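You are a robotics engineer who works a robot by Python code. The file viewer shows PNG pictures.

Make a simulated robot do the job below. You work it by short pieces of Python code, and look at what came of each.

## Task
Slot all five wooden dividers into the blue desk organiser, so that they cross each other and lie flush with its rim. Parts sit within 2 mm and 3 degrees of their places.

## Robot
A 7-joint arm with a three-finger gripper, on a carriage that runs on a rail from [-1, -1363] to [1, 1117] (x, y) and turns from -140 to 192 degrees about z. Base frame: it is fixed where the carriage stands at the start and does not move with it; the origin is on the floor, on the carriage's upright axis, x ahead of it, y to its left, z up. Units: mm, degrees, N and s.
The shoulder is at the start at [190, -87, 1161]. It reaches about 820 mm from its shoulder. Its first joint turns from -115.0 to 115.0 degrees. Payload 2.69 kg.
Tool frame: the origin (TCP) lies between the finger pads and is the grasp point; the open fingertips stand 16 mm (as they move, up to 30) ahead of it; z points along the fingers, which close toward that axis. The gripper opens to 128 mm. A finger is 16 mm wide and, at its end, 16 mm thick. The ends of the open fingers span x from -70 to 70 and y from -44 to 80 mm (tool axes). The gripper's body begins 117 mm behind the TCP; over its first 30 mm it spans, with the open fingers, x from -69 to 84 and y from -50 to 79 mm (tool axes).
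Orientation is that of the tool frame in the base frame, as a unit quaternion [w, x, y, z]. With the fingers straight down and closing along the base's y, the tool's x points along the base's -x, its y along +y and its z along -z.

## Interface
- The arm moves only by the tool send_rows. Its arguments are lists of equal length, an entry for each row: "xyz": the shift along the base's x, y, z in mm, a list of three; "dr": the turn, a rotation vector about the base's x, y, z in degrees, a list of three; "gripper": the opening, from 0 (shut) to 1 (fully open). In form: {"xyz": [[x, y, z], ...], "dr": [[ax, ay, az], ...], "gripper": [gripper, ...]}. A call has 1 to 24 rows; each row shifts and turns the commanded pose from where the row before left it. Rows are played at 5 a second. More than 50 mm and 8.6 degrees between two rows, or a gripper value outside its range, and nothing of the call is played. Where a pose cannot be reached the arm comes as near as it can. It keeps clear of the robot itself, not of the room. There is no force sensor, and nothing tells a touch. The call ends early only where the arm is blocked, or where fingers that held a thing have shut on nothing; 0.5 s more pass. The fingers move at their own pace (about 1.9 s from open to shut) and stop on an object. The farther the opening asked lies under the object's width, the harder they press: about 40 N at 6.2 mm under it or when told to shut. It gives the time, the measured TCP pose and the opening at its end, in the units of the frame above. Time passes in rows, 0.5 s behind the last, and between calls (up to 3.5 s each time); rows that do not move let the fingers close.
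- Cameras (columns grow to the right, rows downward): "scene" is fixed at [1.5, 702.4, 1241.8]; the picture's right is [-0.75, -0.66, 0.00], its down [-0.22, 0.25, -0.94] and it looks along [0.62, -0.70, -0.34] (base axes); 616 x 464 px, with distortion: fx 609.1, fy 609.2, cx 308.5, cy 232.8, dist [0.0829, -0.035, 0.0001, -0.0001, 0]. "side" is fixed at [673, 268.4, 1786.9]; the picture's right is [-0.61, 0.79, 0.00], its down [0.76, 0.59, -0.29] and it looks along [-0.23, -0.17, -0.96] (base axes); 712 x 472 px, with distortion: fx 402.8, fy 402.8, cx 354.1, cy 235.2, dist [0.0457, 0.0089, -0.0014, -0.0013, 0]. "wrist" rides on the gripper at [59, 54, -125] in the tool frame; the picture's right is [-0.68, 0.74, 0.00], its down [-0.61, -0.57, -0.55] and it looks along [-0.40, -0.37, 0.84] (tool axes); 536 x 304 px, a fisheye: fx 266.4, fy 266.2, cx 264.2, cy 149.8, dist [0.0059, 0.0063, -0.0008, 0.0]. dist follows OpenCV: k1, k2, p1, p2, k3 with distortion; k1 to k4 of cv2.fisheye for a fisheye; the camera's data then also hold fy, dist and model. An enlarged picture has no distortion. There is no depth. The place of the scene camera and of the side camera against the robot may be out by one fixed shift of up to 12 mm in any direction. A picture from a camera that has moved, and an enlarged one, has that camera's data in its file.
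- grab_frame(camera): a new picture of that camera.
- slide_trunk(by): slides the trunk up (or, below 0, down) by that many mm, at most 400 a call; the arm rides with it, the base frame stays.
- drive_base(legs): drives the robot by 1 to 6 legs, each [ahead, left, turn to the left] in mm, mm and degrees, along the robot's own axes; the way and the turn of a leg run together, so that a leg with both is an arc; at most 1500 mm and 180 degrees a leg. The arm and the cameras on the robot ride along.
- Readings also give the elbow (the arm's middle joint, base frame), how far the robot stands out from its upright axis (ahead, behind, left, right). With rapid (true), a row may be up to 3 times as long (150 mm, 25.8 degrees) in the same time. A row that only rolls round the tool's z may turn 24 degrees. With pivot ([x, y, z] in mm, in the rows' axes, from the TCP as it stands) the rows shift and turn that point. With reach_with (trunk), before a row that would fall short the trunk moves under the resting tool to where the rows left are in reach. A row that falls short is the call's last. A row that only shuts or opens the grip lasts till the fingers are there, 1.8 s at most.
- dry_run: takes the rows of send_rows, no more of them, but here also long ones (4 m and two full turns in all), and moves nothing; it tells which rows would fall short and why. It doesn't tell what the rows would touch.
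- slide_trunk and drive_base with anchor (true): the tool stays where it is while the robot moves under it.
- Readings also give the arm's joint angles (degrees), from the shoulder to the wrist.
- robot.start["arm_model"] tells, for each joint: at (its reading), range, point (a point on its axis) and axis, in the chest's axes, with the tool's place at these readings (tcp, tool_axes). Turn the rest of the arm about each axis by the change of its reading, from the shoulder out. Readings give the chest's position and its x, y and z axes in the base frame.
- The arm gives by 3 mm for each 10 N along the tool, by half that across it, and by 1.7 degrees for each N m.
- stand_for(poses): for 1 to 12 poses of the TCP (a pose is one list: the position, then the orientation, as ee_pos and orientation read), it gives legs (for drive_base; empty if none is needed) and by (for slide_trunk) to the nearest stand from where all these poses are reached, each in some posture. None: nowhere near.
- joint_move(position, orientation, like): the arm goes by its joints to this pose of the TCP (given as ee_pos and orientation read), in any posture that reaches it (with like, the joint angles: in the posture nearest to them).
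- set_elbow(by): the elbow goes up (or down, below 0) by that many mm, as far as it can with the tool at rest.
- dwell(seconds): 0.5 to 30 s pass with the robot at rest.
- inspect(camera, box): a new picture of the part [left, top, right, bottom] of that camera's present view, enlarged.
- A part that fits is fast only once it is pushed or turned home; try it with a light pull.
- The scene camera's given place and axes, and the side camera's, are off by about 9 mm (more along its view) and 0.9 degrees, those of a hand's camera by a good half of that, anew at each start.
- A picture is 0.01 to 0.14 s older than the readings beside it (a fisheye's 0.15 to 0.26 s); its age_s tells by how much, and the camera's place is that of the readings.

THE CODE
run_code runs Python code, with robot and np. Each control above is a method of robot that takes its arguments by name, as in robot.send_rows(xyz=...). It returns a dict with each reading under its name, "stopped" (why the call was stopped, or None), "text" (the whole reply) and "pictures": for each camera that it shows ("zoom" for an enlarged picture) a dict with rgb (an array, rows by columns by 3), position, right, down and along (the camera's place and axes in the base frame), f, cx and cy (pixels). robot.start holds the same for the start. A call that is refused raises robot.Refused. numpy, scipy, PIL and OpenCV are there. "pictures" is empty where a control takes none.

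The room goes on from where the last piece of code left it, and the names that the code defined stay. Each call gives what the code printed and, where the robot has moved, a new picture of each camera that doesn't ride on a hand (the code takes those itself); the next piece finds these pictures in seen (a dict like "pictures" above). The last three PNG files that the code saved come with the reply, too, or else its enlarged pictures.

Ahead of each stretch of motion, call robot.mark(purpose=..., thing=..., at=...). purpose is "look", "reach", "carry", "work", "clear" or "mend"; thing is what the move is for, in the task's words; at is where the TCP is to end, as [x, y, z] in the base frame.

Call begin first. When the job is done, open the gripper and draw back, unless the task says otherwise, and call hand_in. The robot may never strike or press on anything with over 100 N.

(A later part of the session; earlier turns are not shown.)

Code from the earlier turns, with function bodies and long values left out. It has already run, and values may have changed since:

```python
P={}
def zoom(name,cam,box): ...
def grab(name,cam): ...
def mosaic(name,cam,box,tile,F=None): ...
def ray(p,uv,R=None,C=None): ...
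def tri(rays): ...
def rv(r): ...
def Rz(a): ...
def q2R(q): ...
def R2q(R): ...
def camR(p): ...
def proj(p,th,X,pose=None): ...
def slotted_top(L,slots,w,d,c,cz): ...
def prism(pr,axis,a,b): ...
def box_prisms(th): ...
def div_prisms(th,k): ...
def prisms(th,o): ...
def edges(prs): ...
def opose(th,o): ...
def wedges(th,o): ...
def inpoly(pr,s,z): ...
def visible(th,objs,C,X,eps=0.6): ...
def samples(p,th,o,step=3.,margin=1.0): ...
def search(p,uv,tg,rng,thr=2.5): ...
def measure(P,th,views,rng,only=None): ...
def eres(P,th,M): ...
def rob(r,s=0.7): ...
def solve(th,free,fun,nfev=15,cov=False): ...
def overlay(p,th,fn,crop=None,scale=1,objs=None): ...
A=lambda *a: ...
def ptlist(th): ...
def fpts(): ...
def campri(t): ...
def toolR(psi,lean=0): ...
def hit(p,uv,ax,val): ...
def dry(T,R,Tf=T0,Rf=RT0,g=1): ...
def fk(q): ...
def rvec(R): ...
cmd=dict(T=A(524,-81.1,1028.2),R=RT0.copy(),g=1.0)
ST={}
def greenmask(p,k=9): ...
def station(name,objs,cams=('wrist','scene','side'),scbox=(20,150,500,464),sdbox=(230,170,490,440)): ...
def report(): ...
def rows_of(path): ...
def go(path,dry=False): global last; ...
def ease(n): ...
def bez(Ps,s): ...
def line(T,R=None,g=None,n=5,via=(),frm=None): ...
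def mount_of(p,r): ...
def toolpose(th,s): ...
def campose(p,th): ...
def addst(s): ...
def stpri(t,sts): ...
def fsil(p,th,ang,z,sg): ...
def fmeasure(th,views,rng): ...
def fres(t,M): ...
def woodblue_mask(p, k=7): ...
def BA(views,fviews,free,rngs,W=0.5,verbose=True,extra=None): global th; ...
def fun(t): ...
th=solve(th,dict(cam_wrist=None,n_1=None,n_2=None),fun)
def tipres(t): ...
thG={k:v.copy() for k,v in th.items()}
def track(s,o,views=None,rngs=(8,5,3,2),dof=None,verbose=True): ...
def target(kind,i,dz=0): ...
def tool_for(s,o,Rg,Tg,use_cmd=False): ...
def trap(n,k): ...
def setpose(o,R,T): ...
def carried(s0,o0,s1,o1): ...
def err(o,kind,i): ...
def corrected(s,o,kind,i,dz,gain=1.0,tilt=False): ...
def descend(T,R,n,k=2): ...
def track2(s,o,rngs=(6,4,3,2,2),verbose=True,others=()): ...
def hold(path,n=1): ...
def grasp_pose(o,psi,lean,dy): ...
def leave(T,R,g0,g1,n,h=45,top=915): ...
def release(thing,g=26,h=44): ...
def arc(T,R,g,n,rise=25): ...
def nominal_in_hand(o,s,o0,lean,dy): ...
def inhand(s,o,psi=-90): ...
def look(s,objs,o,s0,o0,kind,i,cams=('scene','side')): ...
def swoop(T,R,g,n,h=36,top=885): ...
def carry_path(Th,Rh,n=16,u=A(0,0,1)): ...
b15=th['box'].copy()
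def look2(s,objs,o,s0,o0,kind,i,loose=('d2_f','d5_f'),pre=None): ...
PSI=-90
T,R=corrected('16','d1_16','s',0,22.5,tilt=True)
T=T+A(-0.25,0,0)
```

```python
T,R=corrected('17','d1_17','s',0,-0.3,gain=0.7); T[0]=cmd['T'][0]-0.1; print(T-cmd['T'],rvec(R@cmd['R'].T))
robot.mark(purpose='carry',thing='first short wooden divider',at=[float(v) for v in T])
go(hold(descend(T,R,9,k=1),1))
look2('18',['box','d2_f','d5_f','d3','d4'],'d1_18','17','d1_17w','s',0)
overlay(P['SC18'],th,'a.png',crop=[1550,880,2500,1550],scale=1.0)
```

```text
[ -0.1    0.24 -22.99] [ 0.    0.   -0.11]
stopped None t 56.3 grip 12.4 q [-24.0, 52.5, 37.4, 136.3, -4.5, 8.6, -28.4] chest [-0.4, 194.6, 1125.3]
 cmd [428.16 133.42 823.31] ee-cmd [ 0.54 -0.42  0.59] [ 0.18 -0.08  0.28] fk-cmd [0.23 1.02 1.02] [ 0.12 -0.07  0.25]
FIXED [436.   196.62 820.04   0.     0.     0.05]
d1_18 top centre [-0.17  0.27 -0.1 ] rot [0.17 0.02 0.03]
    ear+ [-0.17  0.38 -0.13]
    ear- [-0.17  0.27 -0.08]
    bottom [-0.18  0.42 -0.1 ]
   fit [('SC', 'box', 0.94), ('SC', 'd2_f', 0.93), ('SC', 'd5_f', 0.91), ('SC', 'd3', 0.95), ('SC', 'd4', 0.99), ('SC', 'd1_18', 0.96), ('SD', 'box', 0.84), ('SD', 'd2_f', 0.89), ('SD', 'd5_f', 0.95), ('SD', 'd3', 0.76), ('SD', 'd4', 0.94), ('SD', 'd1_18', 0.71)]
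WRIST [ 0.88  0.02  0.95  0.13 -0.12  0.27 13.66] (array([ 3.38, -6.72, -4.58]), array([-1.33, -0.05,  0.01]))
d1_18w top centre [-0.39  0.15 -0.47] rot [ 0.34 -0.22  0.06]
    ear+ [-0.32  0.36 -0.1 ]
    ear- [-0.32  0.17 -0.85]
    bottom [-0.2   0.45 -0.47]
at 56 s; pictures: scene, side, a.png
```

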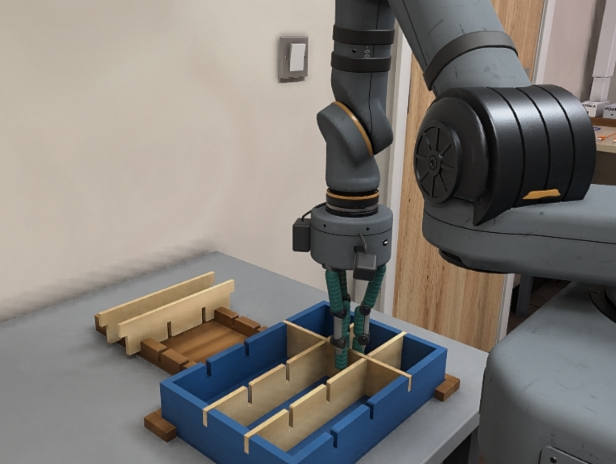

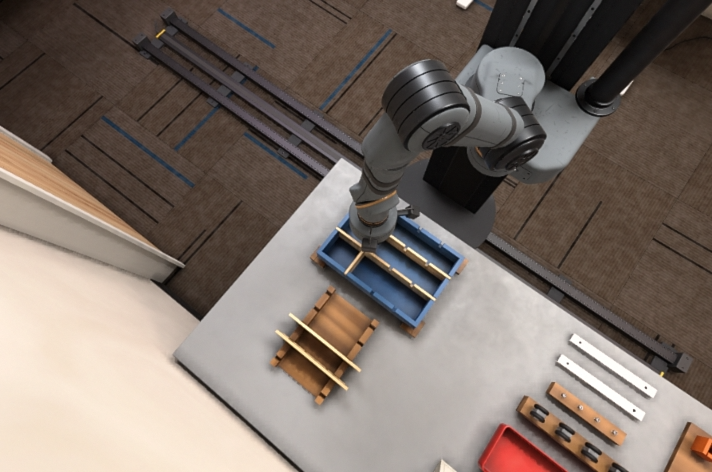

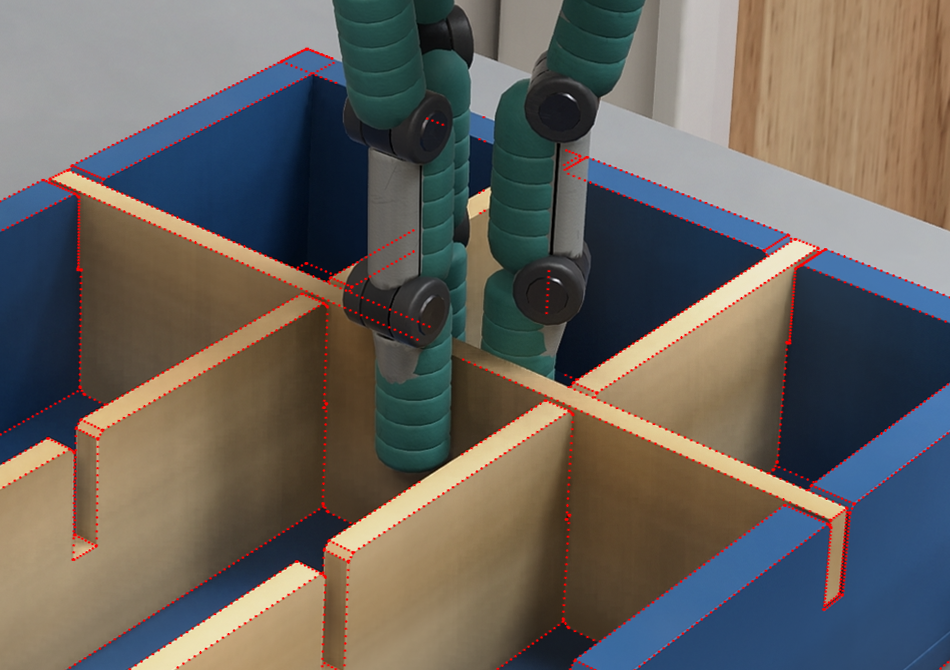

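```python
th['d1_f']=th['d1_18'].copy()
release('first short wooden divider',g=22)
Tg,Rg,up=grasp_pose('d3',30,0,-7.5); Tg=Tg+A(0,0,-0.5)
robot.mark(purpose='reach',thing='second short wooden divider',at=[float(v) for v in Tg])
path=swoop(Tg,Rg,34,19,h=38,top=890)
go(path,dry=True)
go(path+[(Tg,Rg,0.0)])
station('19',['box','d1_f','d2_f','d3_19','d4','d5_f']); addst('19'); th['d3_19']=th['d3'].copy()
track('19',['d3_19','d5_f','d2_f','d1_f']); print(inhand('19','d3_19',30)); err('d5_f','l',1); err('d2_f','l',0); err('d1_f','s',0)
overlay(P['SC19'],th,'b.png',crop=[400,600,2700,1920],scale=0.5)
```

```text
stopped None t 58.0 grip 21.4 q [-22.3, 50.0, 27.7, 137.2, -5.7, 18.8, -31.5] chest [-0.2, 194.5, 1125.2]
 cmd [428.16 133.42 867.31] ee-cmd [1.14 1.38 0.19] [ 0.18 -0.2   0.28] fk-cmd [ 0.78  1.65 -0.01] [ 0.14 -0.07  0.17]
19 rows; max 29.6 2.7
every row is in reach
stopped None t 62.7 grip 11.2 q [-9.4, 13.0, 63.4, 64.4, -16.6, 61.2, -50.2] chest [-0.2, 194.6, 1125.2]
 cmd [691.63 188.97 826.37] ee-cmd [-0.83 -0.97  1.13] [-0.06  0.22  0.13] fk-cmd [-0.23  0.85  0.82] [-0.09  0.12  0.2 ]
W19 392 med 0.17 in 0.97 | SC19 2502 med 0.21 in 0.95 | SD19 1961 med 0.20 in 0.87 | 
[('W19', 38, 0.56), ('SC19', 44, 0.49)]
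n_19 [ 0.2  -0.24  0.82 -0.02  0.09  0.17 14.02] [0.06 0.06 0.07 0.04 0.05 0.02 0.08]
d3_19 [695.48 196.53 821.97  -0.02   0.37   0.1 ] [0.06 0.06 0.06 0.04 0.09 0.03]
d5_f [460.92 196.7  819.95  -0.02  -0.16  -0.03] [0.06 0.06 0.06 0.03 0.09 0.03]
d2_f [396.02 196.63 819.99  -0.02  -0.18  -0.05] [0.06 0.07 0.06 0.03 0.08 0.03]
d1_f [435.54 137.41 820.28   0.14   0.05 -89.97] [0.18 0.23 0.17 0.26 0.06 0.08]
(array([ 3.69,  7.79, -5.21]), array([ 0.01,  0.28, -0.06]))
d5_f top centre [-0.09  0.06 -0.08] rot [-0.02 -0.16 -0.08]
    ear+ [ 0.17  0.05 -0.14]
    ear- [-0.23  0.05 -0.03]
    bottom [ 0.06  0.04 -0.08]
d2_f top centre [-0.09  0.05 -0.05] rot [-0.02 -0.18 -0.1 ]
    ear+ [ 0.22  0.04 -0.1 ]
    ear- [-0.27  0.04  0.  ]
    bottom [ 0.07  0.03 -0.05]
d1_f top centre [-0.52  0.7   0.24] rot [ 0.14  0.05 -0.02]
    ear+ [-0.53  0.72  0.16]
    ear- [-0.53  0.78  0.32]
    bottom [-0.56  0.83  0.24]
at 63 s; pictures: scene, side, b.png
```

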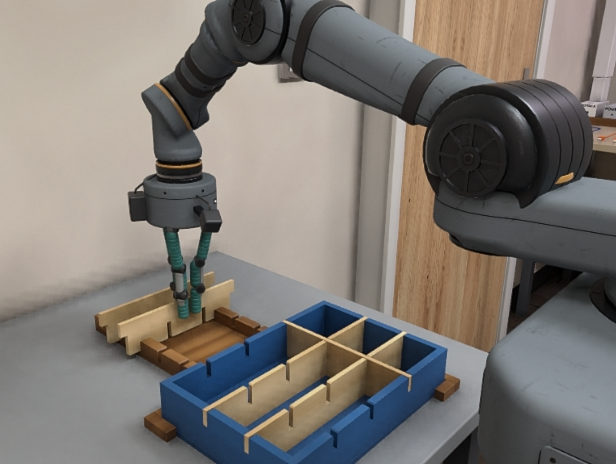

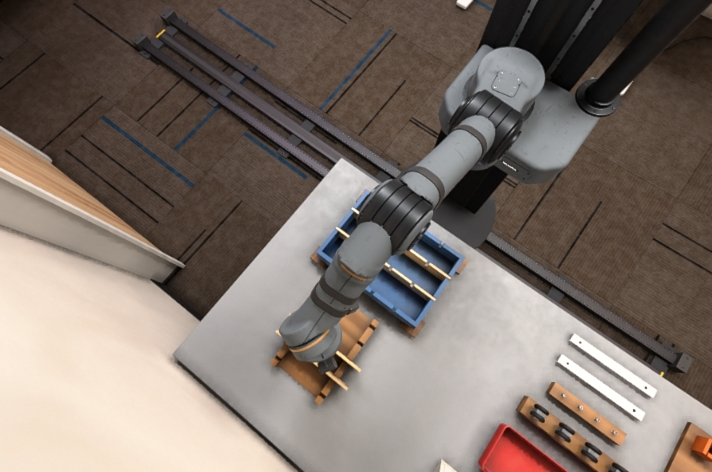

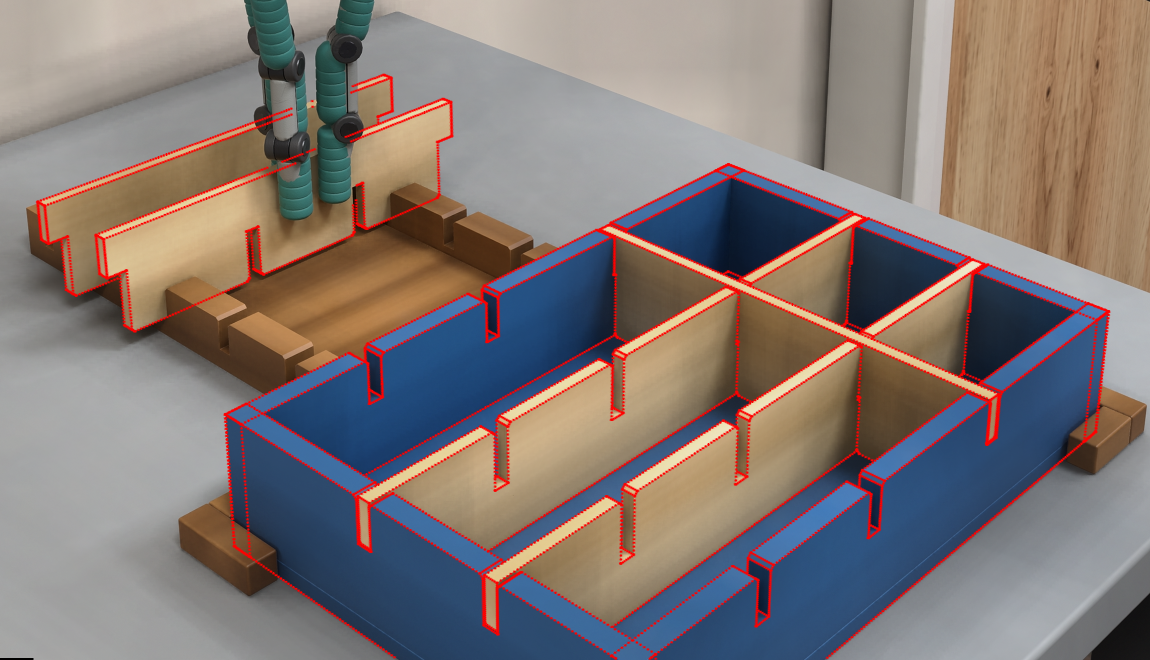

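```python
Th,Rh=tool_for('19','d3_19',*target('s',1,58)); Th=Th+A(-0.4,0.2,-0.3); Rh=rv([0.1,0,0])@toolR(-60); print(Th)
robot.mark(purpose='carry',thing='second short wooden divider',at=[float(v) for v in Th-A(0,0,58)])
path=hold(carry_path(Th,Rh),2)
go(path,dry=True); go(path)
PSI=30
look2('20',['box','d1_f','d2_f','d5_f','d4'],'d3_20','19','d3_19','s',1)
overlay(P['SC20'],th,'b.png',crop=[900,650,2700,1920],scale=0.6)
```

```text
[427.79 220.5  882.93]
24 rows; max 26.1 7.5
every row is in reach
stopped None t 67.6 grip 10.6 q [-42.4, 59.5, 25.0, 135.3, -6.3, 22.9, 37.6] chest [-0.0, 194.1, 1125.7]
 cmd [427.79 220.5  882.93] ee-cmd [0.01 0.2  0.37] [-0.24  0.21 -0.  ] fk-cmd [0.57 0.85 0.59] [-0.24  0.15  0.  ]
FIXED [436.   196.62 820.04   0.     0.     0.05]
d3_20 top centre [ 0.68  0.79 58.3 ] rot [-0.02  0.11  0.06]
    ear+ [ 0.64  0.89 58.12]
    ear- [ 0.64  0.68 58.49]
    bottom [ 0.58  0.77 58.3 ]
   fit [('SC', 'box', 0.93), ('SC', 'd1_f', 0.94), ('SC', 'd2_f', 0.93), ('SC', 'd5_f', 0.93), ('SC', 'd4', 0.99), ('SC', 'd3_20', 0.88), ('SD', 'box', 0.84), ('SD', 'd1_f', 0.41), ('SD', 'd2_f', 0.86), ('SD', 'd5_f', 0.97), ('SD', 'd4', 0.95), ('SD', 'd3_20', 0.77)]
WRIST [ 1.11  0.33  0.3  -0.28  0.1   0.06 13.61] (array([ 3.58,  7.65, -5.05]), array([0.09, 0.16, 0.01]))
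d3_20w top centre [ 0.56  0.64 58.14] rot [-0.02  0.01  0.02]
    ear+ [ 0.55  0.67 58.12]
    ear- [ 0.55  0.6  58.15]
    bottom [ 0.55  0.62 58.14]
at 68 s; pictures: scene, side, b.png
```

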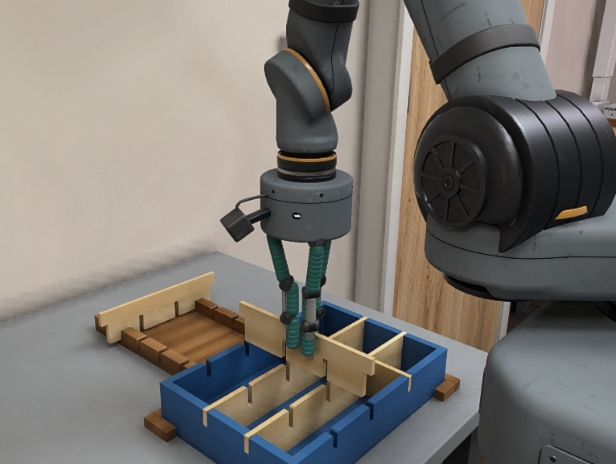

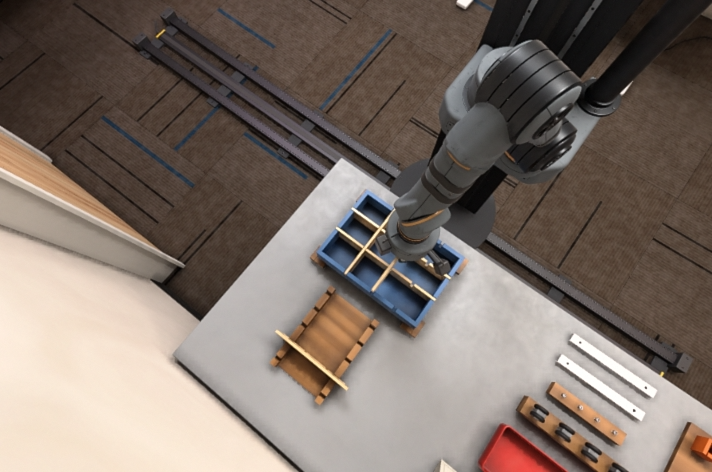

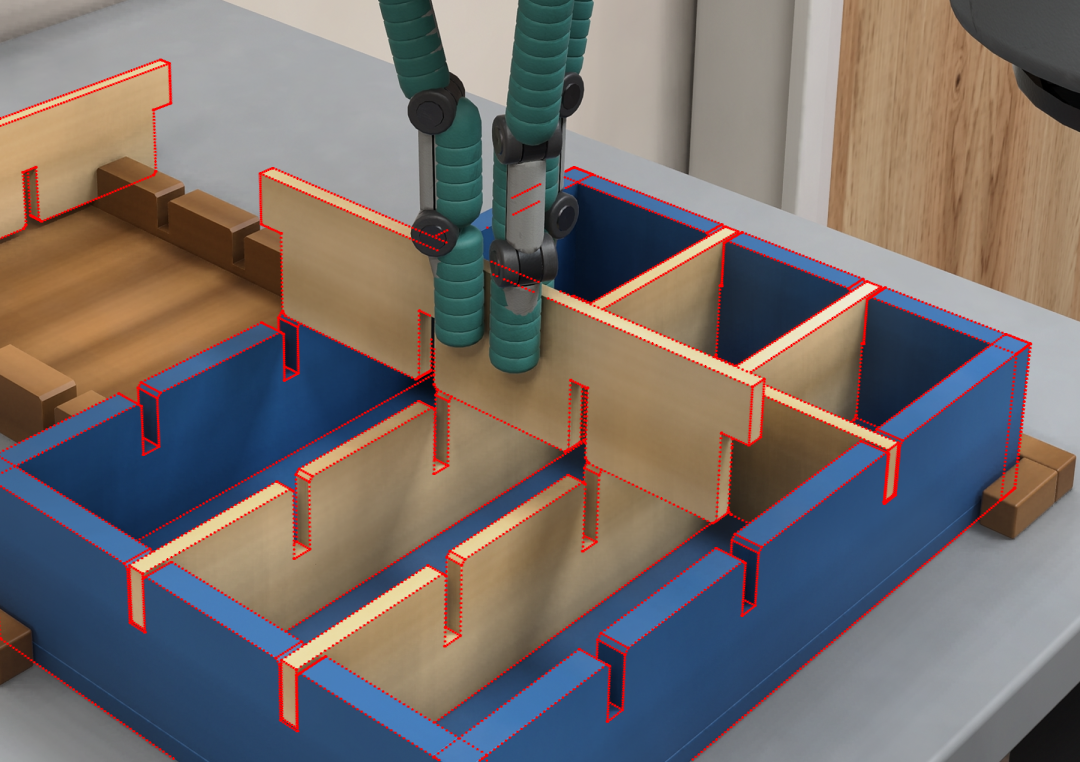

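```python
T,R=corrected('20','d3_20','s',1,34.3,gain=0.9); print(T-cmd['T'],rvec(R@cmd['R'].T))
go(hold(descend(T,cmd['R'],7,k=1),1))
look2('21',['box','d1_f','d2_f','d5_f','d4'],'d3_21','20','d3_20w','s',1)
overlay(P['SC21'],th,'b.png',crop=[1200,850,2500,1700],scale=0.7)
```

```text
[ -0.57  -0.7  -24.  ] [ 0.   -0.   -0.06]
stopped None t 69.3 grip 10.6 q [-42.7, 60.6, 29.8, 135.8, -3.1, 16.5, 36.9] chest [-0.0, 194.0, 1125.7]
 cmd [427.22 219.8  858.93] ee-cmd [1.08 0.8  0.37] [ 0.1  -0.11  0.15] fk-cmd [1.47 0.11 1.49] [ 0.11 -0.19  0.04]
FIXED [435.99 196.61 820.04   0.     0.     0.05]
d3_21 top centre [ 0.42 -0.58 35.09] rot [ 0.36 -0.14  0.01]
    ear+ [ 0.47 -0.43 35.33]
    ear- [ 0.47 -0.47 34.85]
    bottom [ 0.54 -0.25 35.09]
   fit [('SC', 'box', 0.93), ('SC', 'd1_f', 0.95), ('SC', 'd2_f', 0.93), ('SC', 'd5_f', 0.92), ('SC', 'd4', 0.99), ('SC', 'd3_21', 0.95), ('SD', 'box', 0.87), ('SD', 'd1_f', 0.39), ('SD', 'd2_f', 0.83), ('SD', 'd5_f', 0.95), ('SD', 'd4', 0.95), ('SD', 'd3_21', 0.8)]
WRIST [ 1.52 -0.1   1.27  0.05 -0.1   0.17 13.61] (array([ 3.57,  7.72, -5.04]), array([ 0.04,  0.12, -0.02]))
d3_21w top centre [ 0.5  -0.42 35.13] rot [ 0.27 -0.14  0.09]
    ear+ [ 0.54 -0.17 35.37]
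    ear- [ 0.55 -0.49 34.89]
    bottom [ 0.62 -0.19 35.13]
at 69 s; pictures: scene, side, b.png
```

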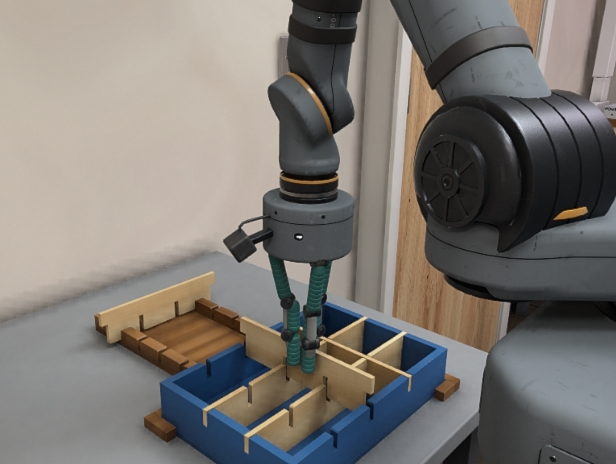

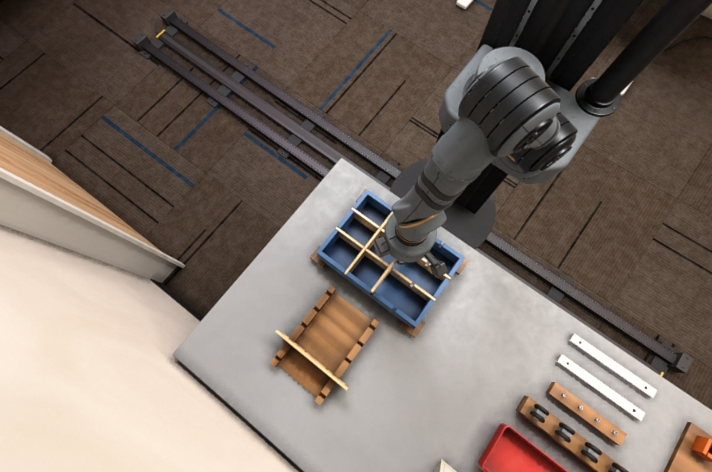

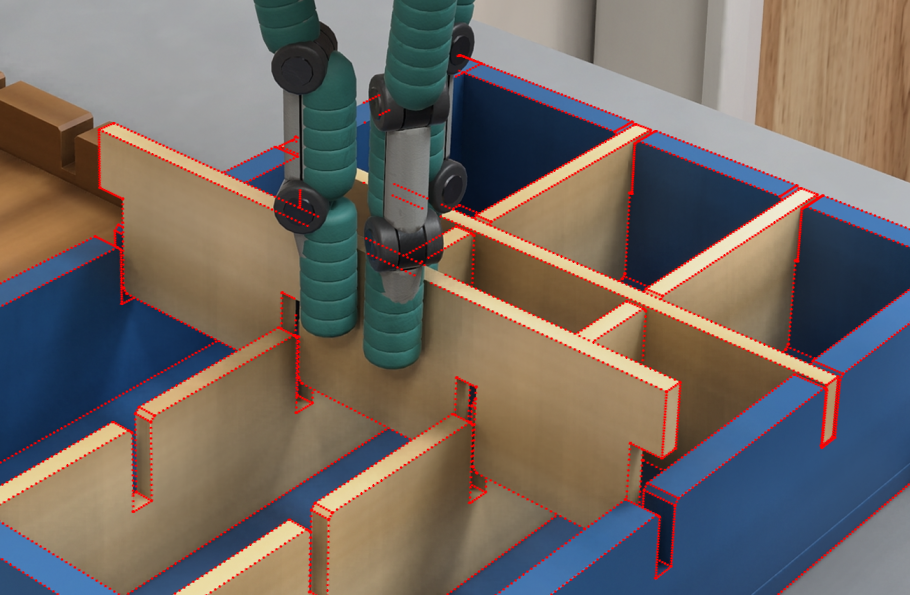

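```python
T=cmd['T']+A(-0.65,0.3,-12.6)
go(hold(descend(T,cmd['R'],7,k=1),1))
look2('22',['box','d1_f','d2_f','d5_f','d4'],'d3_22','21','d3_21w','s',1)
overlay(P['SC22'],th,'b.png',crop=[1200,850,2500,1700],scale=0.6)
```

```text
stopped None t 71.0 grip 10.6 q [-43.2, 61.2, 32.6, 135.9, -2.1, 13.2, 37.4] chest [0.1, 194.1, 1125.7]
 cmd [426.57 220.1  846.33] ee-cmd [0.63 1.1  1.67] [-0.06 -0.16  0.15] fk-cmd [0.91 0.45 0.97] [ 0.11 -0.14  0.1 ]
FIXED [435.99 196.61 820.04   0.     0.     0.05]
d3_22 top centre [-0.49 -0.26 22.12] rot [ 0.3  -0.14  0.05]
    ear+ [-0.44 -0.06 22.37]
    ear- [-0.44 -0.25 21.87]
    bottom [-0.36  0.01 22.12]
   fit [('SC', 'box', 0.92), ('SC', 'd1_f', 0.93), ('SC', 'd2_f', 0.94), ('SC', 'd5_f', 0.9), ('SC', 'd4', 0.99), ('SC', 'd3_22', 0.97), ('SD', 'box', 0.85), ('SD', 'd1_f', 0.45), ('SD', 'd2_f', 0.79), ('SD', 'd5_f', 0.93), ('SD', 'd4', 0.95), ('SD', 'd3_22', 0.78)]
WRIST [ 1.14 -0.23  1.83  0.05 -0.16  0.15 13.63] (array([ 3.58,  7.67, -5.04]), array([ 0.08,  0.09, -0.02]))
d3_22w top centre [-0.57 -0.27 23.09] rot [ 0.23 -0.24  0.08]
    ear+ [-0.49 -0.05 23.51]
    ear- [-0.49 -0.32 22.66]
    bottom [-0.35 -0.06 23.09]
at 71 s; pictures: scene, side, b.png
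```

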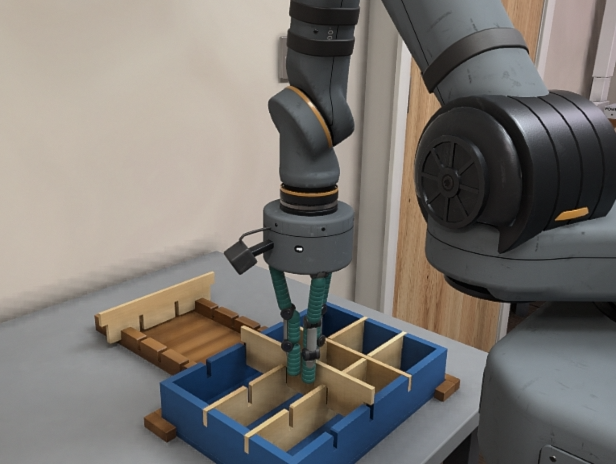

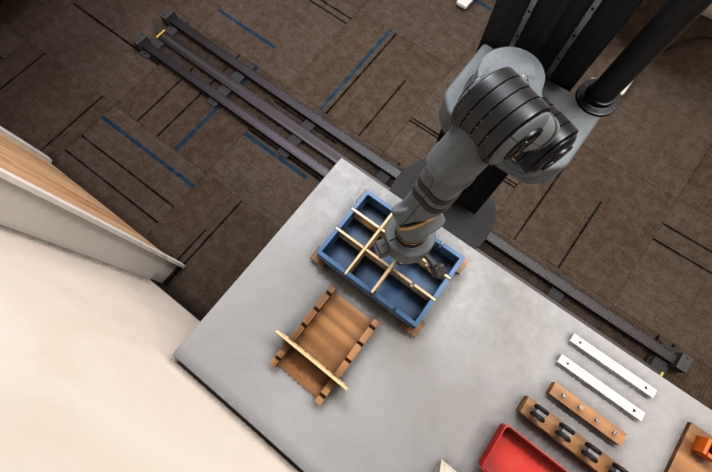

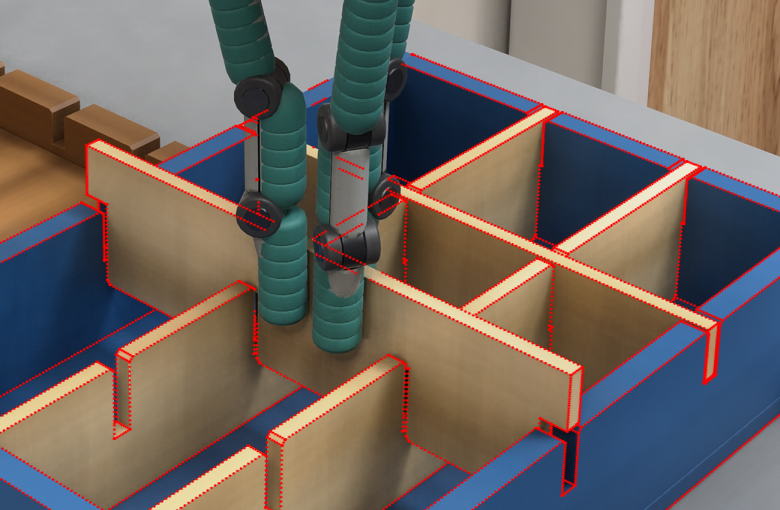

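```python
T=cmd['T']+A(0.25,0.1,-22.5)
robot.mark(purpose='carry',thing='second short wooden divider',at=[float(v) for v in T])
go(hold(descend(T,cmd['R'],8,k=1),1))
look2('23',['box','d1_f','d2_f','d5_f','d4'],'d3_23','22','d3_22w','s',1)
overlay(P['SC23'],th,'b.png',crop=[1200,850,2500,1700],scale=0.6)
```

```text
stopped None t 72.9 grip 10.6 q [-43.9, 61.9, 37.5, 135.3, -0.2, 8.3, 37.9] chest [-0.0, 194.1, 1125.7]
 cmd [426.82 220.2  823.83] ee-cmd [0.68 1.   1.67] [-0.06 -0.16  0.15] fk-cmd [0.43 1.33 1.47] [ 0.12 -0.08  0.16]
FIXED [436.   196.68 820.04   0.     0.     0.05]
d3_23 top centre [-0.11  0.31  0.26] rot [ 0.25 -0.15  0.02]
    ear+ [-0.06  0.42  0.52]
    ear- [-0.06  0.37  0.  ]
    bottom [0.02 0.53 0.26]
   fit [('SC', 'box', 0.94), ('SC', 'd1_f', 0.91), ('SC', 'd2_f', 0.93), ('SC', 'd5_f', 0.94), ('SC', 'd4', 0.98), ('SC', 'd3_23', 0.96), ('SD', 'box', 0.85), ('SD', 'd1_f', 0.72), ('SD', 'd2_f', 0.66), ('SD', 'd5_f', 0.91), ('SD', 'd4', 0.95), ('SD', 'd3_23', 0.88)]
WRIST [ 1.41  0.27  1.87  0.05 -0.1   0.14 13.61] (array([ 3.59,  7.89, -5.08]), array([-0.03,  0.1 , -0.12]))
d3_23w top centre [0.15 0.26 0.59] rot [ 0.25 -0.07 -0.02]
    ear+ [0.17 0.3  0.7 ]
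    ear- [0.17 0.39 0.47]
    bottom [0.21 0.48 0.59]
at 73 s; pictures: scene, side, b.png
```

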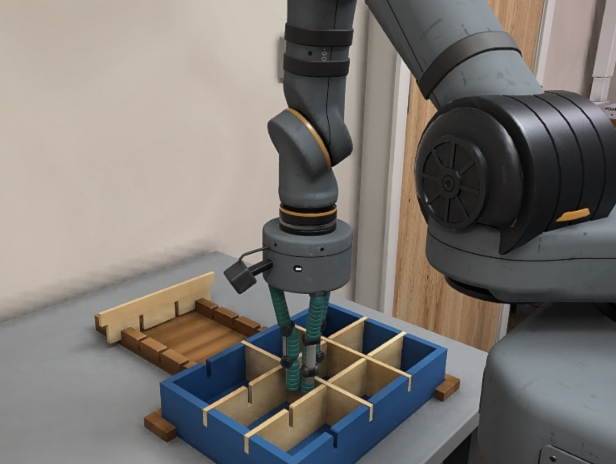

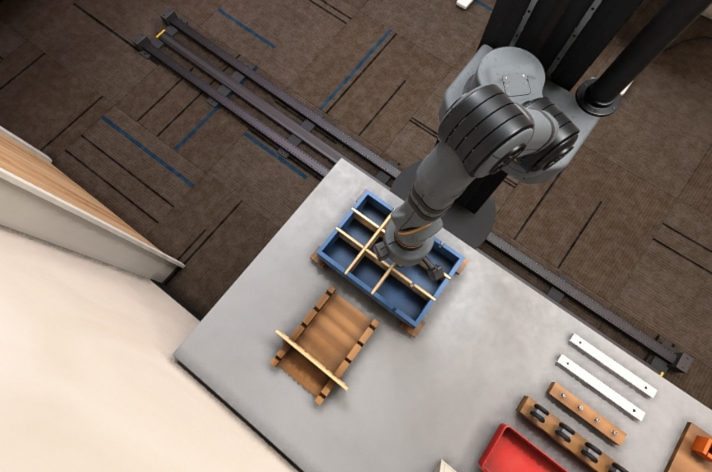

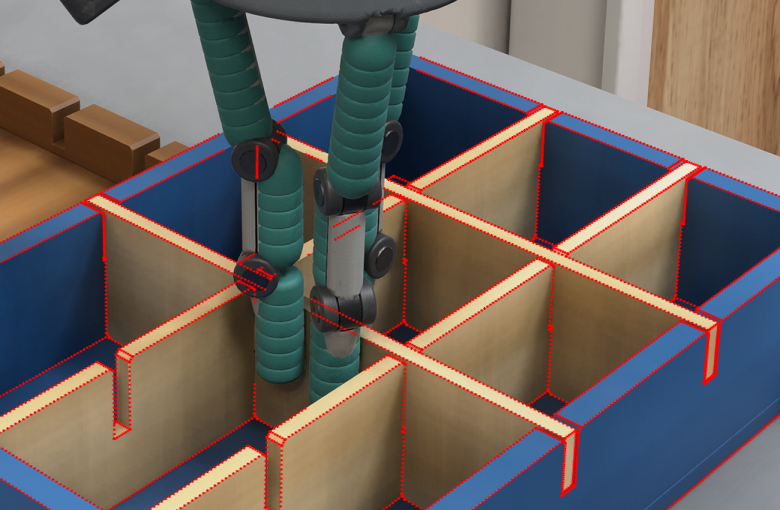

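```python
th['d3_f']=th['d3_23'].copy()
release('second short wooden divider',g=22)
Tg,Rg,up=grasp_pose('d4',-90,2.0,7.5); Tg=Tg+A(0,0,-0.6); print(Tg,Tg+280*up)
robot.mark(purpose='reach',thing='third short wooden divider',at=[float(v) for v in Tg])
path=swoop(Tg,Rg,34,20,h=38,top=890)
xyz,dr,g=rows_of(path); txt=robot.dry_run(xyz=xyz,dr=dr,gripper=g)['text']; print(txt); assert 'every row' in txt
go(path+[(Tg,Rg,0.0)])
station('24',['box','d1_f','d2_f','d3_f','d4_24','d5_f']); addst('24'); nominal_in_hand('d4_24','24','d4',2.0,7.5)
track('24',['d4_24','d5_f','d2_f','d1_f','d3_f']); print(inhand('24','d4_24',-90)); err('d3_f','s',1)
overlay(P['SC24'],th,'b.png',crop=[400,600,2700,1920],scale=0.5)
```

```text
stopped None t 75.0 grip 22.1 q [-42.1, 59.8, 27.7, 136.3, -3.8, 18.5, 36.6] chest [0.1, 194.0, 1125.7]
 cmd [426.82 220.2  867.83] ee-cmd [ 0.28 -0.5   2.07] [-0.06 -0.16  0.15] fk-cmd [0.27 0.25 1.43] [ 0.13 -0.06  0.22]
[737.89 203.99 826.2 ] [ 728.12  203.99 1106.03]
every row is in reach
stopped None t 79.9 grip 13.1 q [-10.7, 12.9, 75.2, 37.8, -21.4, 76.7, 66.3] chest [-0.0, 194.1, 1125.7]
 cmd [737.89 203.99 826.2 ] ee-cmd [-0.09  0.31  0.8 ] [ 0.08  0.14 -0.16] fk-cmd [ 0.71 -0.15  0.22] [ 0.1   0.   -0.16]
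W24 1237 med 0.30 in 0.87 | SC24 2351 med 0.21 in 0.96 | SD24 1961 med 0.20 in 0.84 | 
[('W24', 33, 0.35), ('SC24', 43, 0.53)]
n_24 [ 0.4  -0.19  0.1   0.06  0.09 -0.14 14.07] [0.07 0.07 0.1  0.02 0.02 0.02 0.09]
d4_24 [741.92 196.51 822.02  -0.02  -1.71 179.84] [0.07 0.06 0.06 0.04 0.09 0.03]
d5_f [460.94 196.76 819.95  -0.01  -0.12   0.05] [0.04 0.05 0.04 0.02 0.1  0.02]
d2_f [396.04 196.69 819.97  -0.01  -0.15   0.04] [0.04 0.06 0.04 0.03 0.1  0.02]
d1_f [435.39 137.72 820.45   0.1    0.07 -90.  ] [0.12 0.15 0.12 0.24 0.06 0.08]
d3_f [435.67 217.01 819.97   0.18   0.02 -89.96] [0.09 0.07 0.07 0.15 0.05 0.04]
(array([ 3.51, -7.29, -4.39]), array([-0.08,  0.21, -0.02]))
d3_f top centre [-0.32  0.35 -0.07] rot [ 0.18  0.02 -0.01]
    ear+ [-0.32  0.39 -0.11]
    ear- [-0.32  0.44 -0.03]
    bottom [-0.34  0.52 -0.07]
at 80 s; pictures: scene, side, b.png
```

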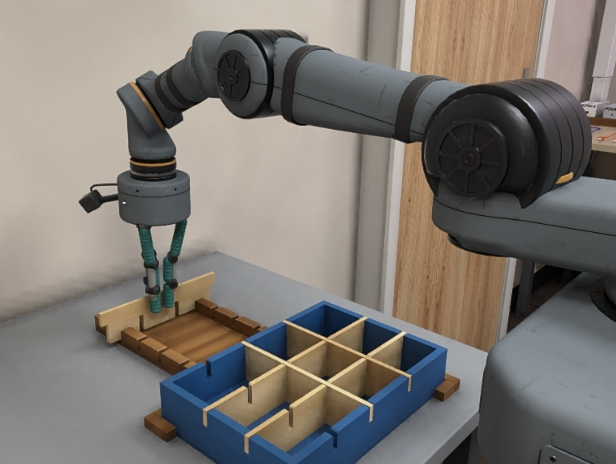

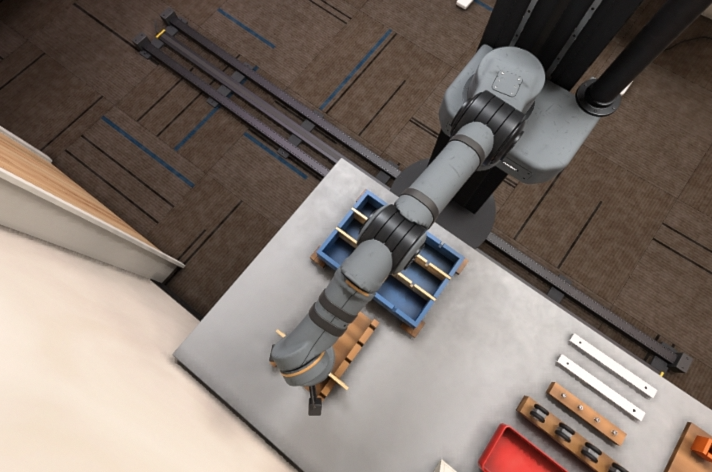

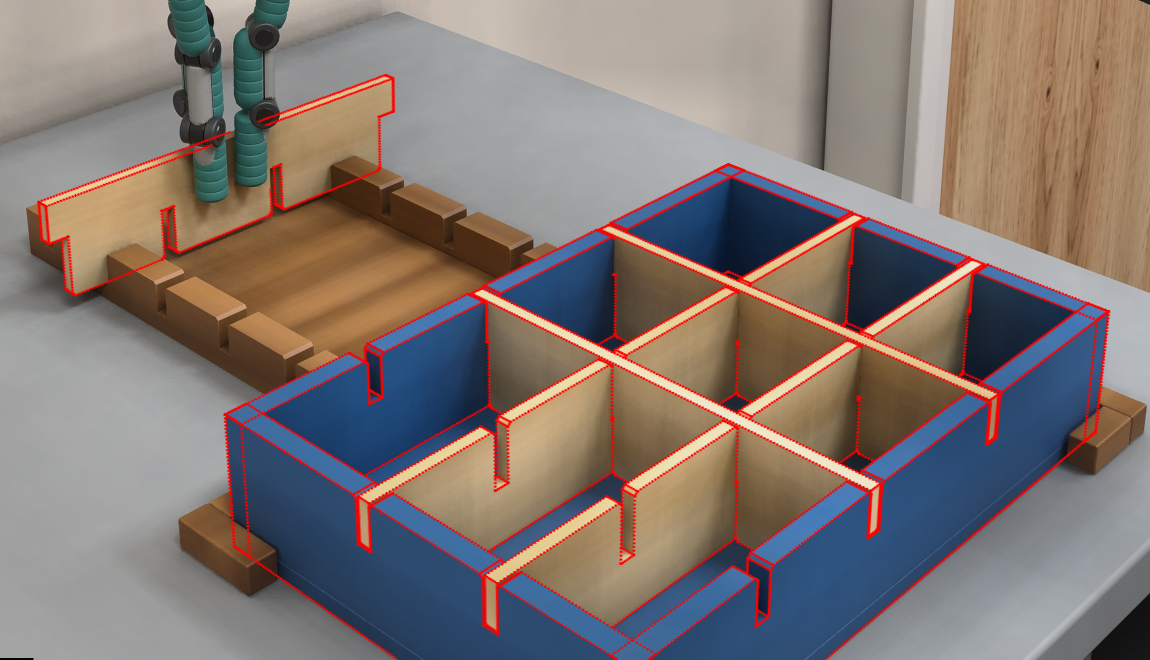

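```python
Th,Rh=tool_for('24','d4_24',*target('s',2,58)); Th=Th+A(-1.2,0,-0.3); print(Th,rvec(Rh@toolR(0).T)); Rh=rv([0.1,0.1,0])@toolR(0)
robot.mark(purpose='carry',thing='third short wooden divider',at=[float(v) for v in Th-A(0,0,58)])
path=hold(carry_path(Th,Rh,u=up),2)
xyz,dr,g=rows_of(path); txt=robot.dry_run(xyz=xyz,dr=dr,gripper=g)['text']; print(txt); assert 'every row' in txt
go(path)
PSI=-90
look2('25',['box','d1_f','d2_f','d5_f','d3_f'],'d4_25','24','d4_24','s',2)
overlay(P['SC25'],th,'b.png',crop=[900,650,2700,1920],scale=0.55)
```

```text
[427.45 278.04 882.13] [0.21 0.08 0.07]
every row is in reach
stopped None t 84.8 grip 13.1 q [-37.7, 40.4, 22.9, 140.5, -4.5, 19.3, -7.9] chest [0.3, 193.8, 1125.8]
 cmd [427.45 278.04 882.13] ee-cmd [1.25 0.16 0.27] [ 0.01  0.01 -0.  ] fk-cmd [0.72 0.79 1.21] [ 0.01 -0.   -0.  ]
FIXED [436.01 196.68 820.04   0.     0.     0.05]
d4_25 top centre [-0.4  -0.09 58.92] rot [-0.02  0.07 -0.11]
    ear+ [-0.43 -0.29 58.79]
    ear- [-0.43  0.1  59.05]
    bottom [-0.47 -0.11 58.92]
   fit [('SC', 'box', 0.93), ('SC', 'd1_f', 0.95), ('SC', 'd2_f', 0.93), ('SC', 'd5_f', 0.96), ('SC', 'd3_f', 0.98), ('SC', 'd4_25', 0.93), ('SD', 'box', 0.82), ('SD', 'd1_f', 0.0), ('SD', 'd2_f', 0.8), ('SD', 'd5_f', 0.92), ('SD', 'd3_f', 0.9), ('SD', 'd4_25', 0.76)]
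WRIST [ 0.32  0.43  0.95 -0.03 -0.09  0.02 13.74] (array([ 3.34, -7.15, -4.73]), array([-0.12,  0.02,  0.01]))
d4_25w top centre [-1.02  0.25 58.31] rot [ 0.06 -0.11 -0.02]
    ear+ [-0.98  0.23 58.51]
    ear- [-0.98  0.31 58.12]
    bottom [-0.92  0.3  58.31]
at 85 s; pictures: scene, side, b.png
```

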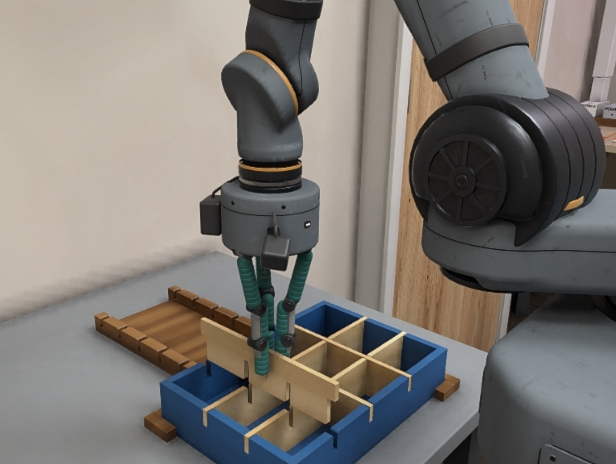

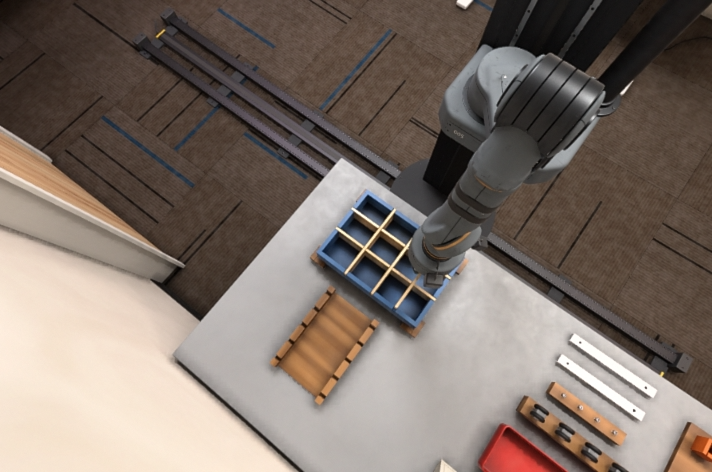

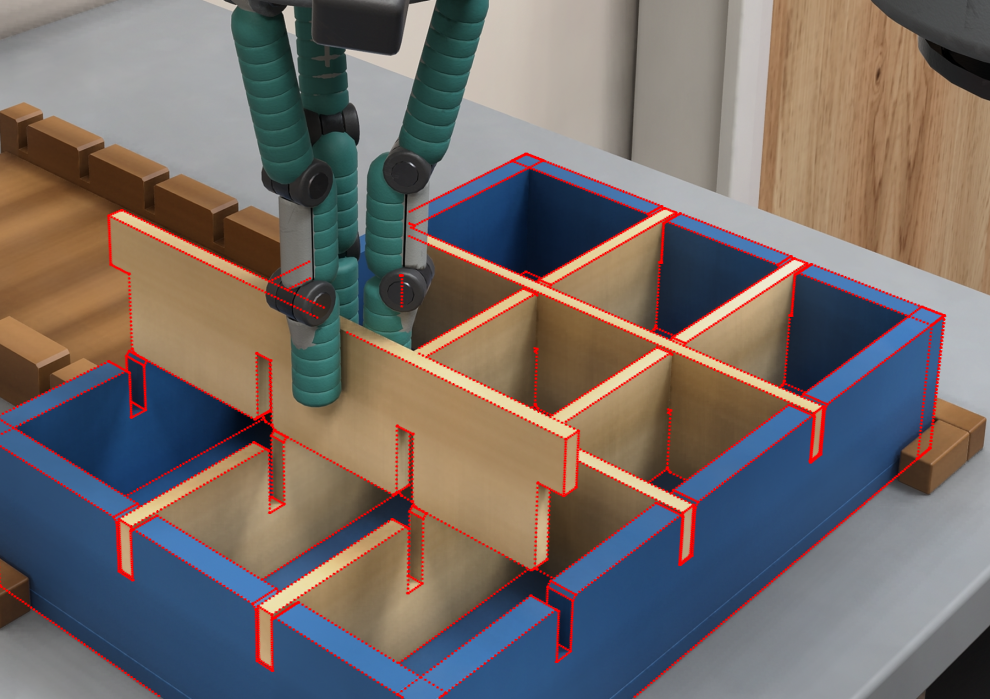

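```python
T=cmd['T']+A(0.15,0.05,-24.6)
go(hold(descend(T,cmd['R'],8,k=1),1))
th['d1_f']=th['d1_18'].copy()
look2('26',['box','d1_f','d2_f','d5_f','d3_f'],'d4_26','25','d4_25w','s',2,loose=('d2_f','d5_f','d1_f'))
overlay(P['SC26'],th,'b.png',crop=[1050,950,2350,1850],scale=0.6)
```

```text
stopped None t 86.7 grip 13.1 q [-44.0, 49.6, 29.4, 138.0, -3.4, 14.7, -9.6] chest [0.1, 194.1, 1125.5]
 cmd [427.6  278.09 857.53] ee-cmd [0.1  0.21 1.57] [ 0.01  0.01 -0.11] fk-cmd [0.35 0.4  1.11] [-0.02  0.02  0.03]
FIXED [436.   196.67 820.04   0.     0.     0.05]
d4_26 top centre [-0.36 -0.27 34.42] rot [-0.04  0.04 -0.07]
    ear+ [-0.38 -0.4  34.36]
    ear- [-0.38 -0.16 34.49]
    bottom [-0.4  -0.3  34.42]
   fit [('SC', 'box', 0.92), ('SC', 'd1_f', 0.97), ('SC', 'd2_f', 0.95), ('SC', 'd5_f', 0.95), ('SC', 'd3_f', 0.97), ('SC', 'd4_26', 0.94), ('SD', 'box', 0.8), ('SD', 'd1_f', 0.99), ('SD', 'd2_f', 0.77), ('SD', 'd5_f', 0.91), ('SD', 'd3_f', 0.93), ('SD', 'd4_26', 0.74)]
WRIST [ 0.31 -0.24  1.31 -0.06  0.   -0.02 13.73] (array([ 3.34, -7.17, -4.67]), array([-0.2 ,  0.  ,  0.01]))
d4_26w top centre [-0.85 -0.37 34.12] rot [ 0.04 -0.1  -0.05]
    ear+ [-0.82 -0.46 34.29]
    ear- [-0.82 -0.26 33.94]
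    bottom [-0.76 -0.34 34.12]
at 87 s; pictures: scene, side, b.png
```

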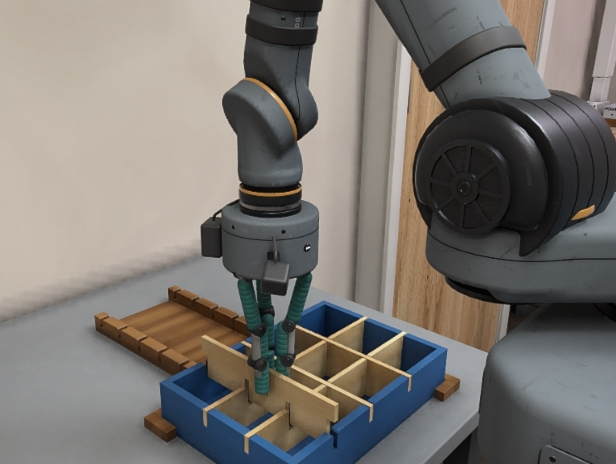

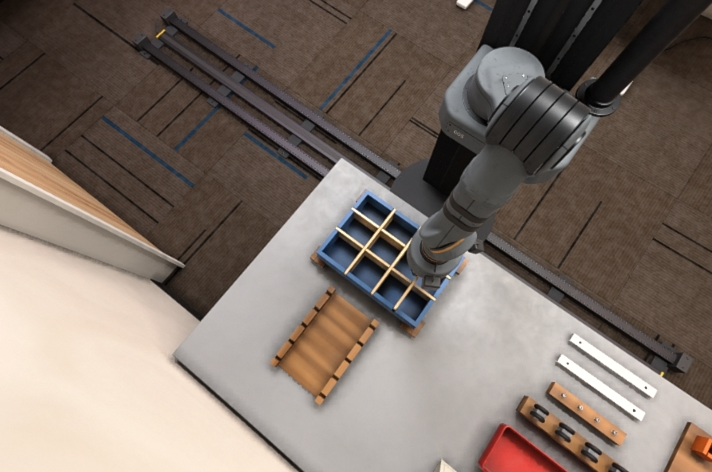

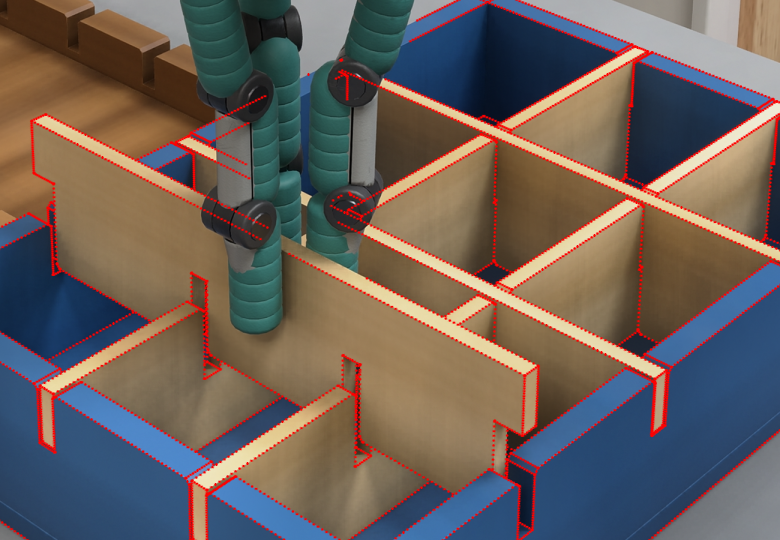

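```python
T=cmd['T']+A(0.4,0.25,-12.0)
go(hold(descend(T,cmd['R'],7,k=1),1))
look2('27',['box','d1_f','d2_f','d5_f','d3_f'],'d4_27','26','d4_26w','s',2)
overlay(P['SC27'],th,'b.png',crop=[1050,950,2350,1850],scale=0.5)
```

```text
stopped None t 88.4 grip 13.1 q [-44.3, 50.1, 32.0, 137.9, -2.5, 11.8, -9.1] chest [0.1, 194.1, 1125.5]
 cmd [428.   278.34 845.53] ee-cmd [-0.3  -0.74  1.27] [ 0.01  0.01 -0.11] fk-cmd [ 0.05 -0.14  1.58] [-0.01  0.01 -0.11]
FIXED [436.   196.67 820.04   0.     0.     0.05]
d4_27 top centre [-0.37 -0.36 22.77] rot [-0.07  0.09 -0.13]
    ear+ [-0.4  -0.6  22.62]
    ear- [-0.4  -0.16 22.93]
    bottom [-0.45 -0.42 22.77]
   fit [('SC', 'box', 0.93), ('SC', 'd1_f', 0.97), ('SC', 'd2_f', 0.98), ('SC', 'd5_f', 0.96), ('SC', 'd3_f', 0.84), ('SC', 'd4_27', 0.95), ('SD', 'box', 0.81), ('SD', 'd1_f', 0.99), ('SD', 'd2_f', 0.79), ('SD', 'd5_f', 0.88), ('SD', 'd3_f', 0.93), ('SD', 'd4_27', 0.82)]
WRIST [ 0.29 -0.73  1.51 -0.05 -0.01 -0.04 13.73] (array([ 3.27, -7.03, -4.81]), array([-0.32, -0.03,  0.05]))
d4_27w top centre [-0.61 -0.68 22.19] rot [ 0.08 -0.23 -0.03]
    ear+ [-0.53 -0.71 22.58]
    ear- [-0.53 -0.6  21.79]
    bottom [-0.4  -0.61 22.19]
at 88 s; pictures: scene, side, b.png
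```

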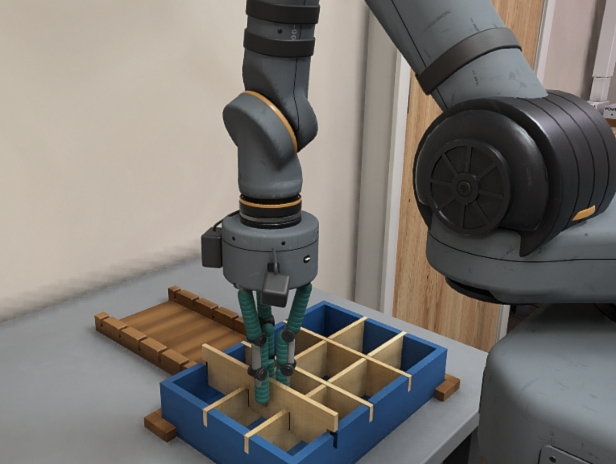

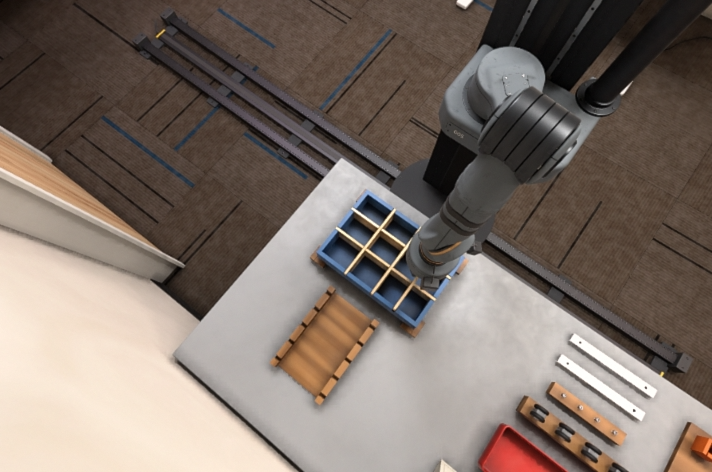

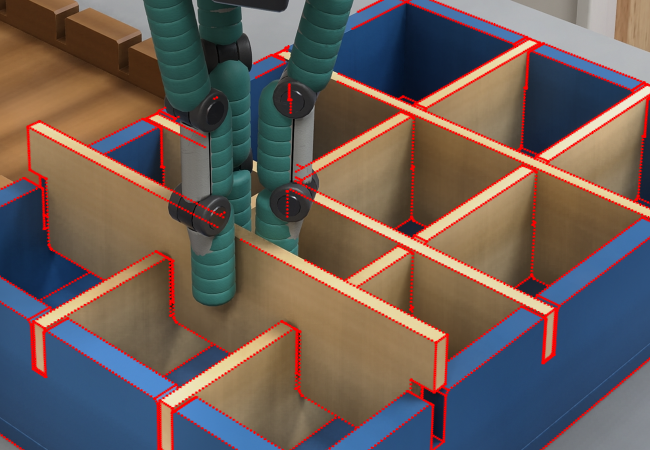

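```python
T=cmd['T']+A(0.4,0.5,-23.1)
robot.mark(purpose='carry',thing='third short wooden divider',at=[float(v) for v in T])
go(hold(descend(T,cmd['R'],8,k=1),1))
look2('28',['box','d1_f','d2_f','d5_f','d3_f'],'d4_28','27','d4_27w','s',2)
overlay(P['SC28'],th,'b.png',crop=[1050,950,2350,1850],scale=0.5)
```

```text
stopped None t 90.4 grip 13.1 q [-48.1, 55.2, 38.0, 135.3, -1.2, 7.9, -9.9] chest [-0.3, 193.8, 1127.5]
 cmd [428.4  278.84 822.43] ee-cmd [ 0.3  -1.34  0.97] [ 0.01  0.01 -0.  ] fk-cmd [ 0.04 -0.59  2.34] [0.01 0.03 0.05]
FIXED [436.11 196.56 820.04   0.     0.     0.02]
d4_28 top centre [ 0.44 -0.28 -0.02] rot [-0.03  0.04 -0.04]
    ear+ [ 0.43 -0.37 -0.09]
    ear- [ 0.43 -0.22  0.06]
    bottom [ 0.4  -0.31 -0.02]
   fit [('SC', 'box', 0.94), ('SC', 'd1_f', 0.9), ('SC', 'd2_f', 0.97), ('SC', 'd5_f', 0.96), ('SC', 'd3_f', 0.88), ('SC', 'd4_28', 0.98), ('SD', 'box', 0.8), ('SD', 'd1_f', 0.98), ('SD', 'd2_f', 0.76), ('SD', 'd5_f', 0.86), ('SD', 'd3_f', 0.87), ('SD', 'd4_28', 0.88)]
WRIST [ 0.92 -1.09  1.62  0.03 -0.02 -0.04 13.69] (array([ 3.5 , -7.22, -4.27]), array([-0.1 ,  0.07,  0.01]))
d4_28w top centre [ 0.46 -0.2  -0.26] rot [ 0.06 -0.02 -0.05]
    ear+ [ 0.47 -0.26 -0.23]
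    ear- [ 0.47 -0.1  -0.3 ]
    bottom [ 0.48 -0.14 -0.26]
at 90 s; pictures: scene, side, b.png
```

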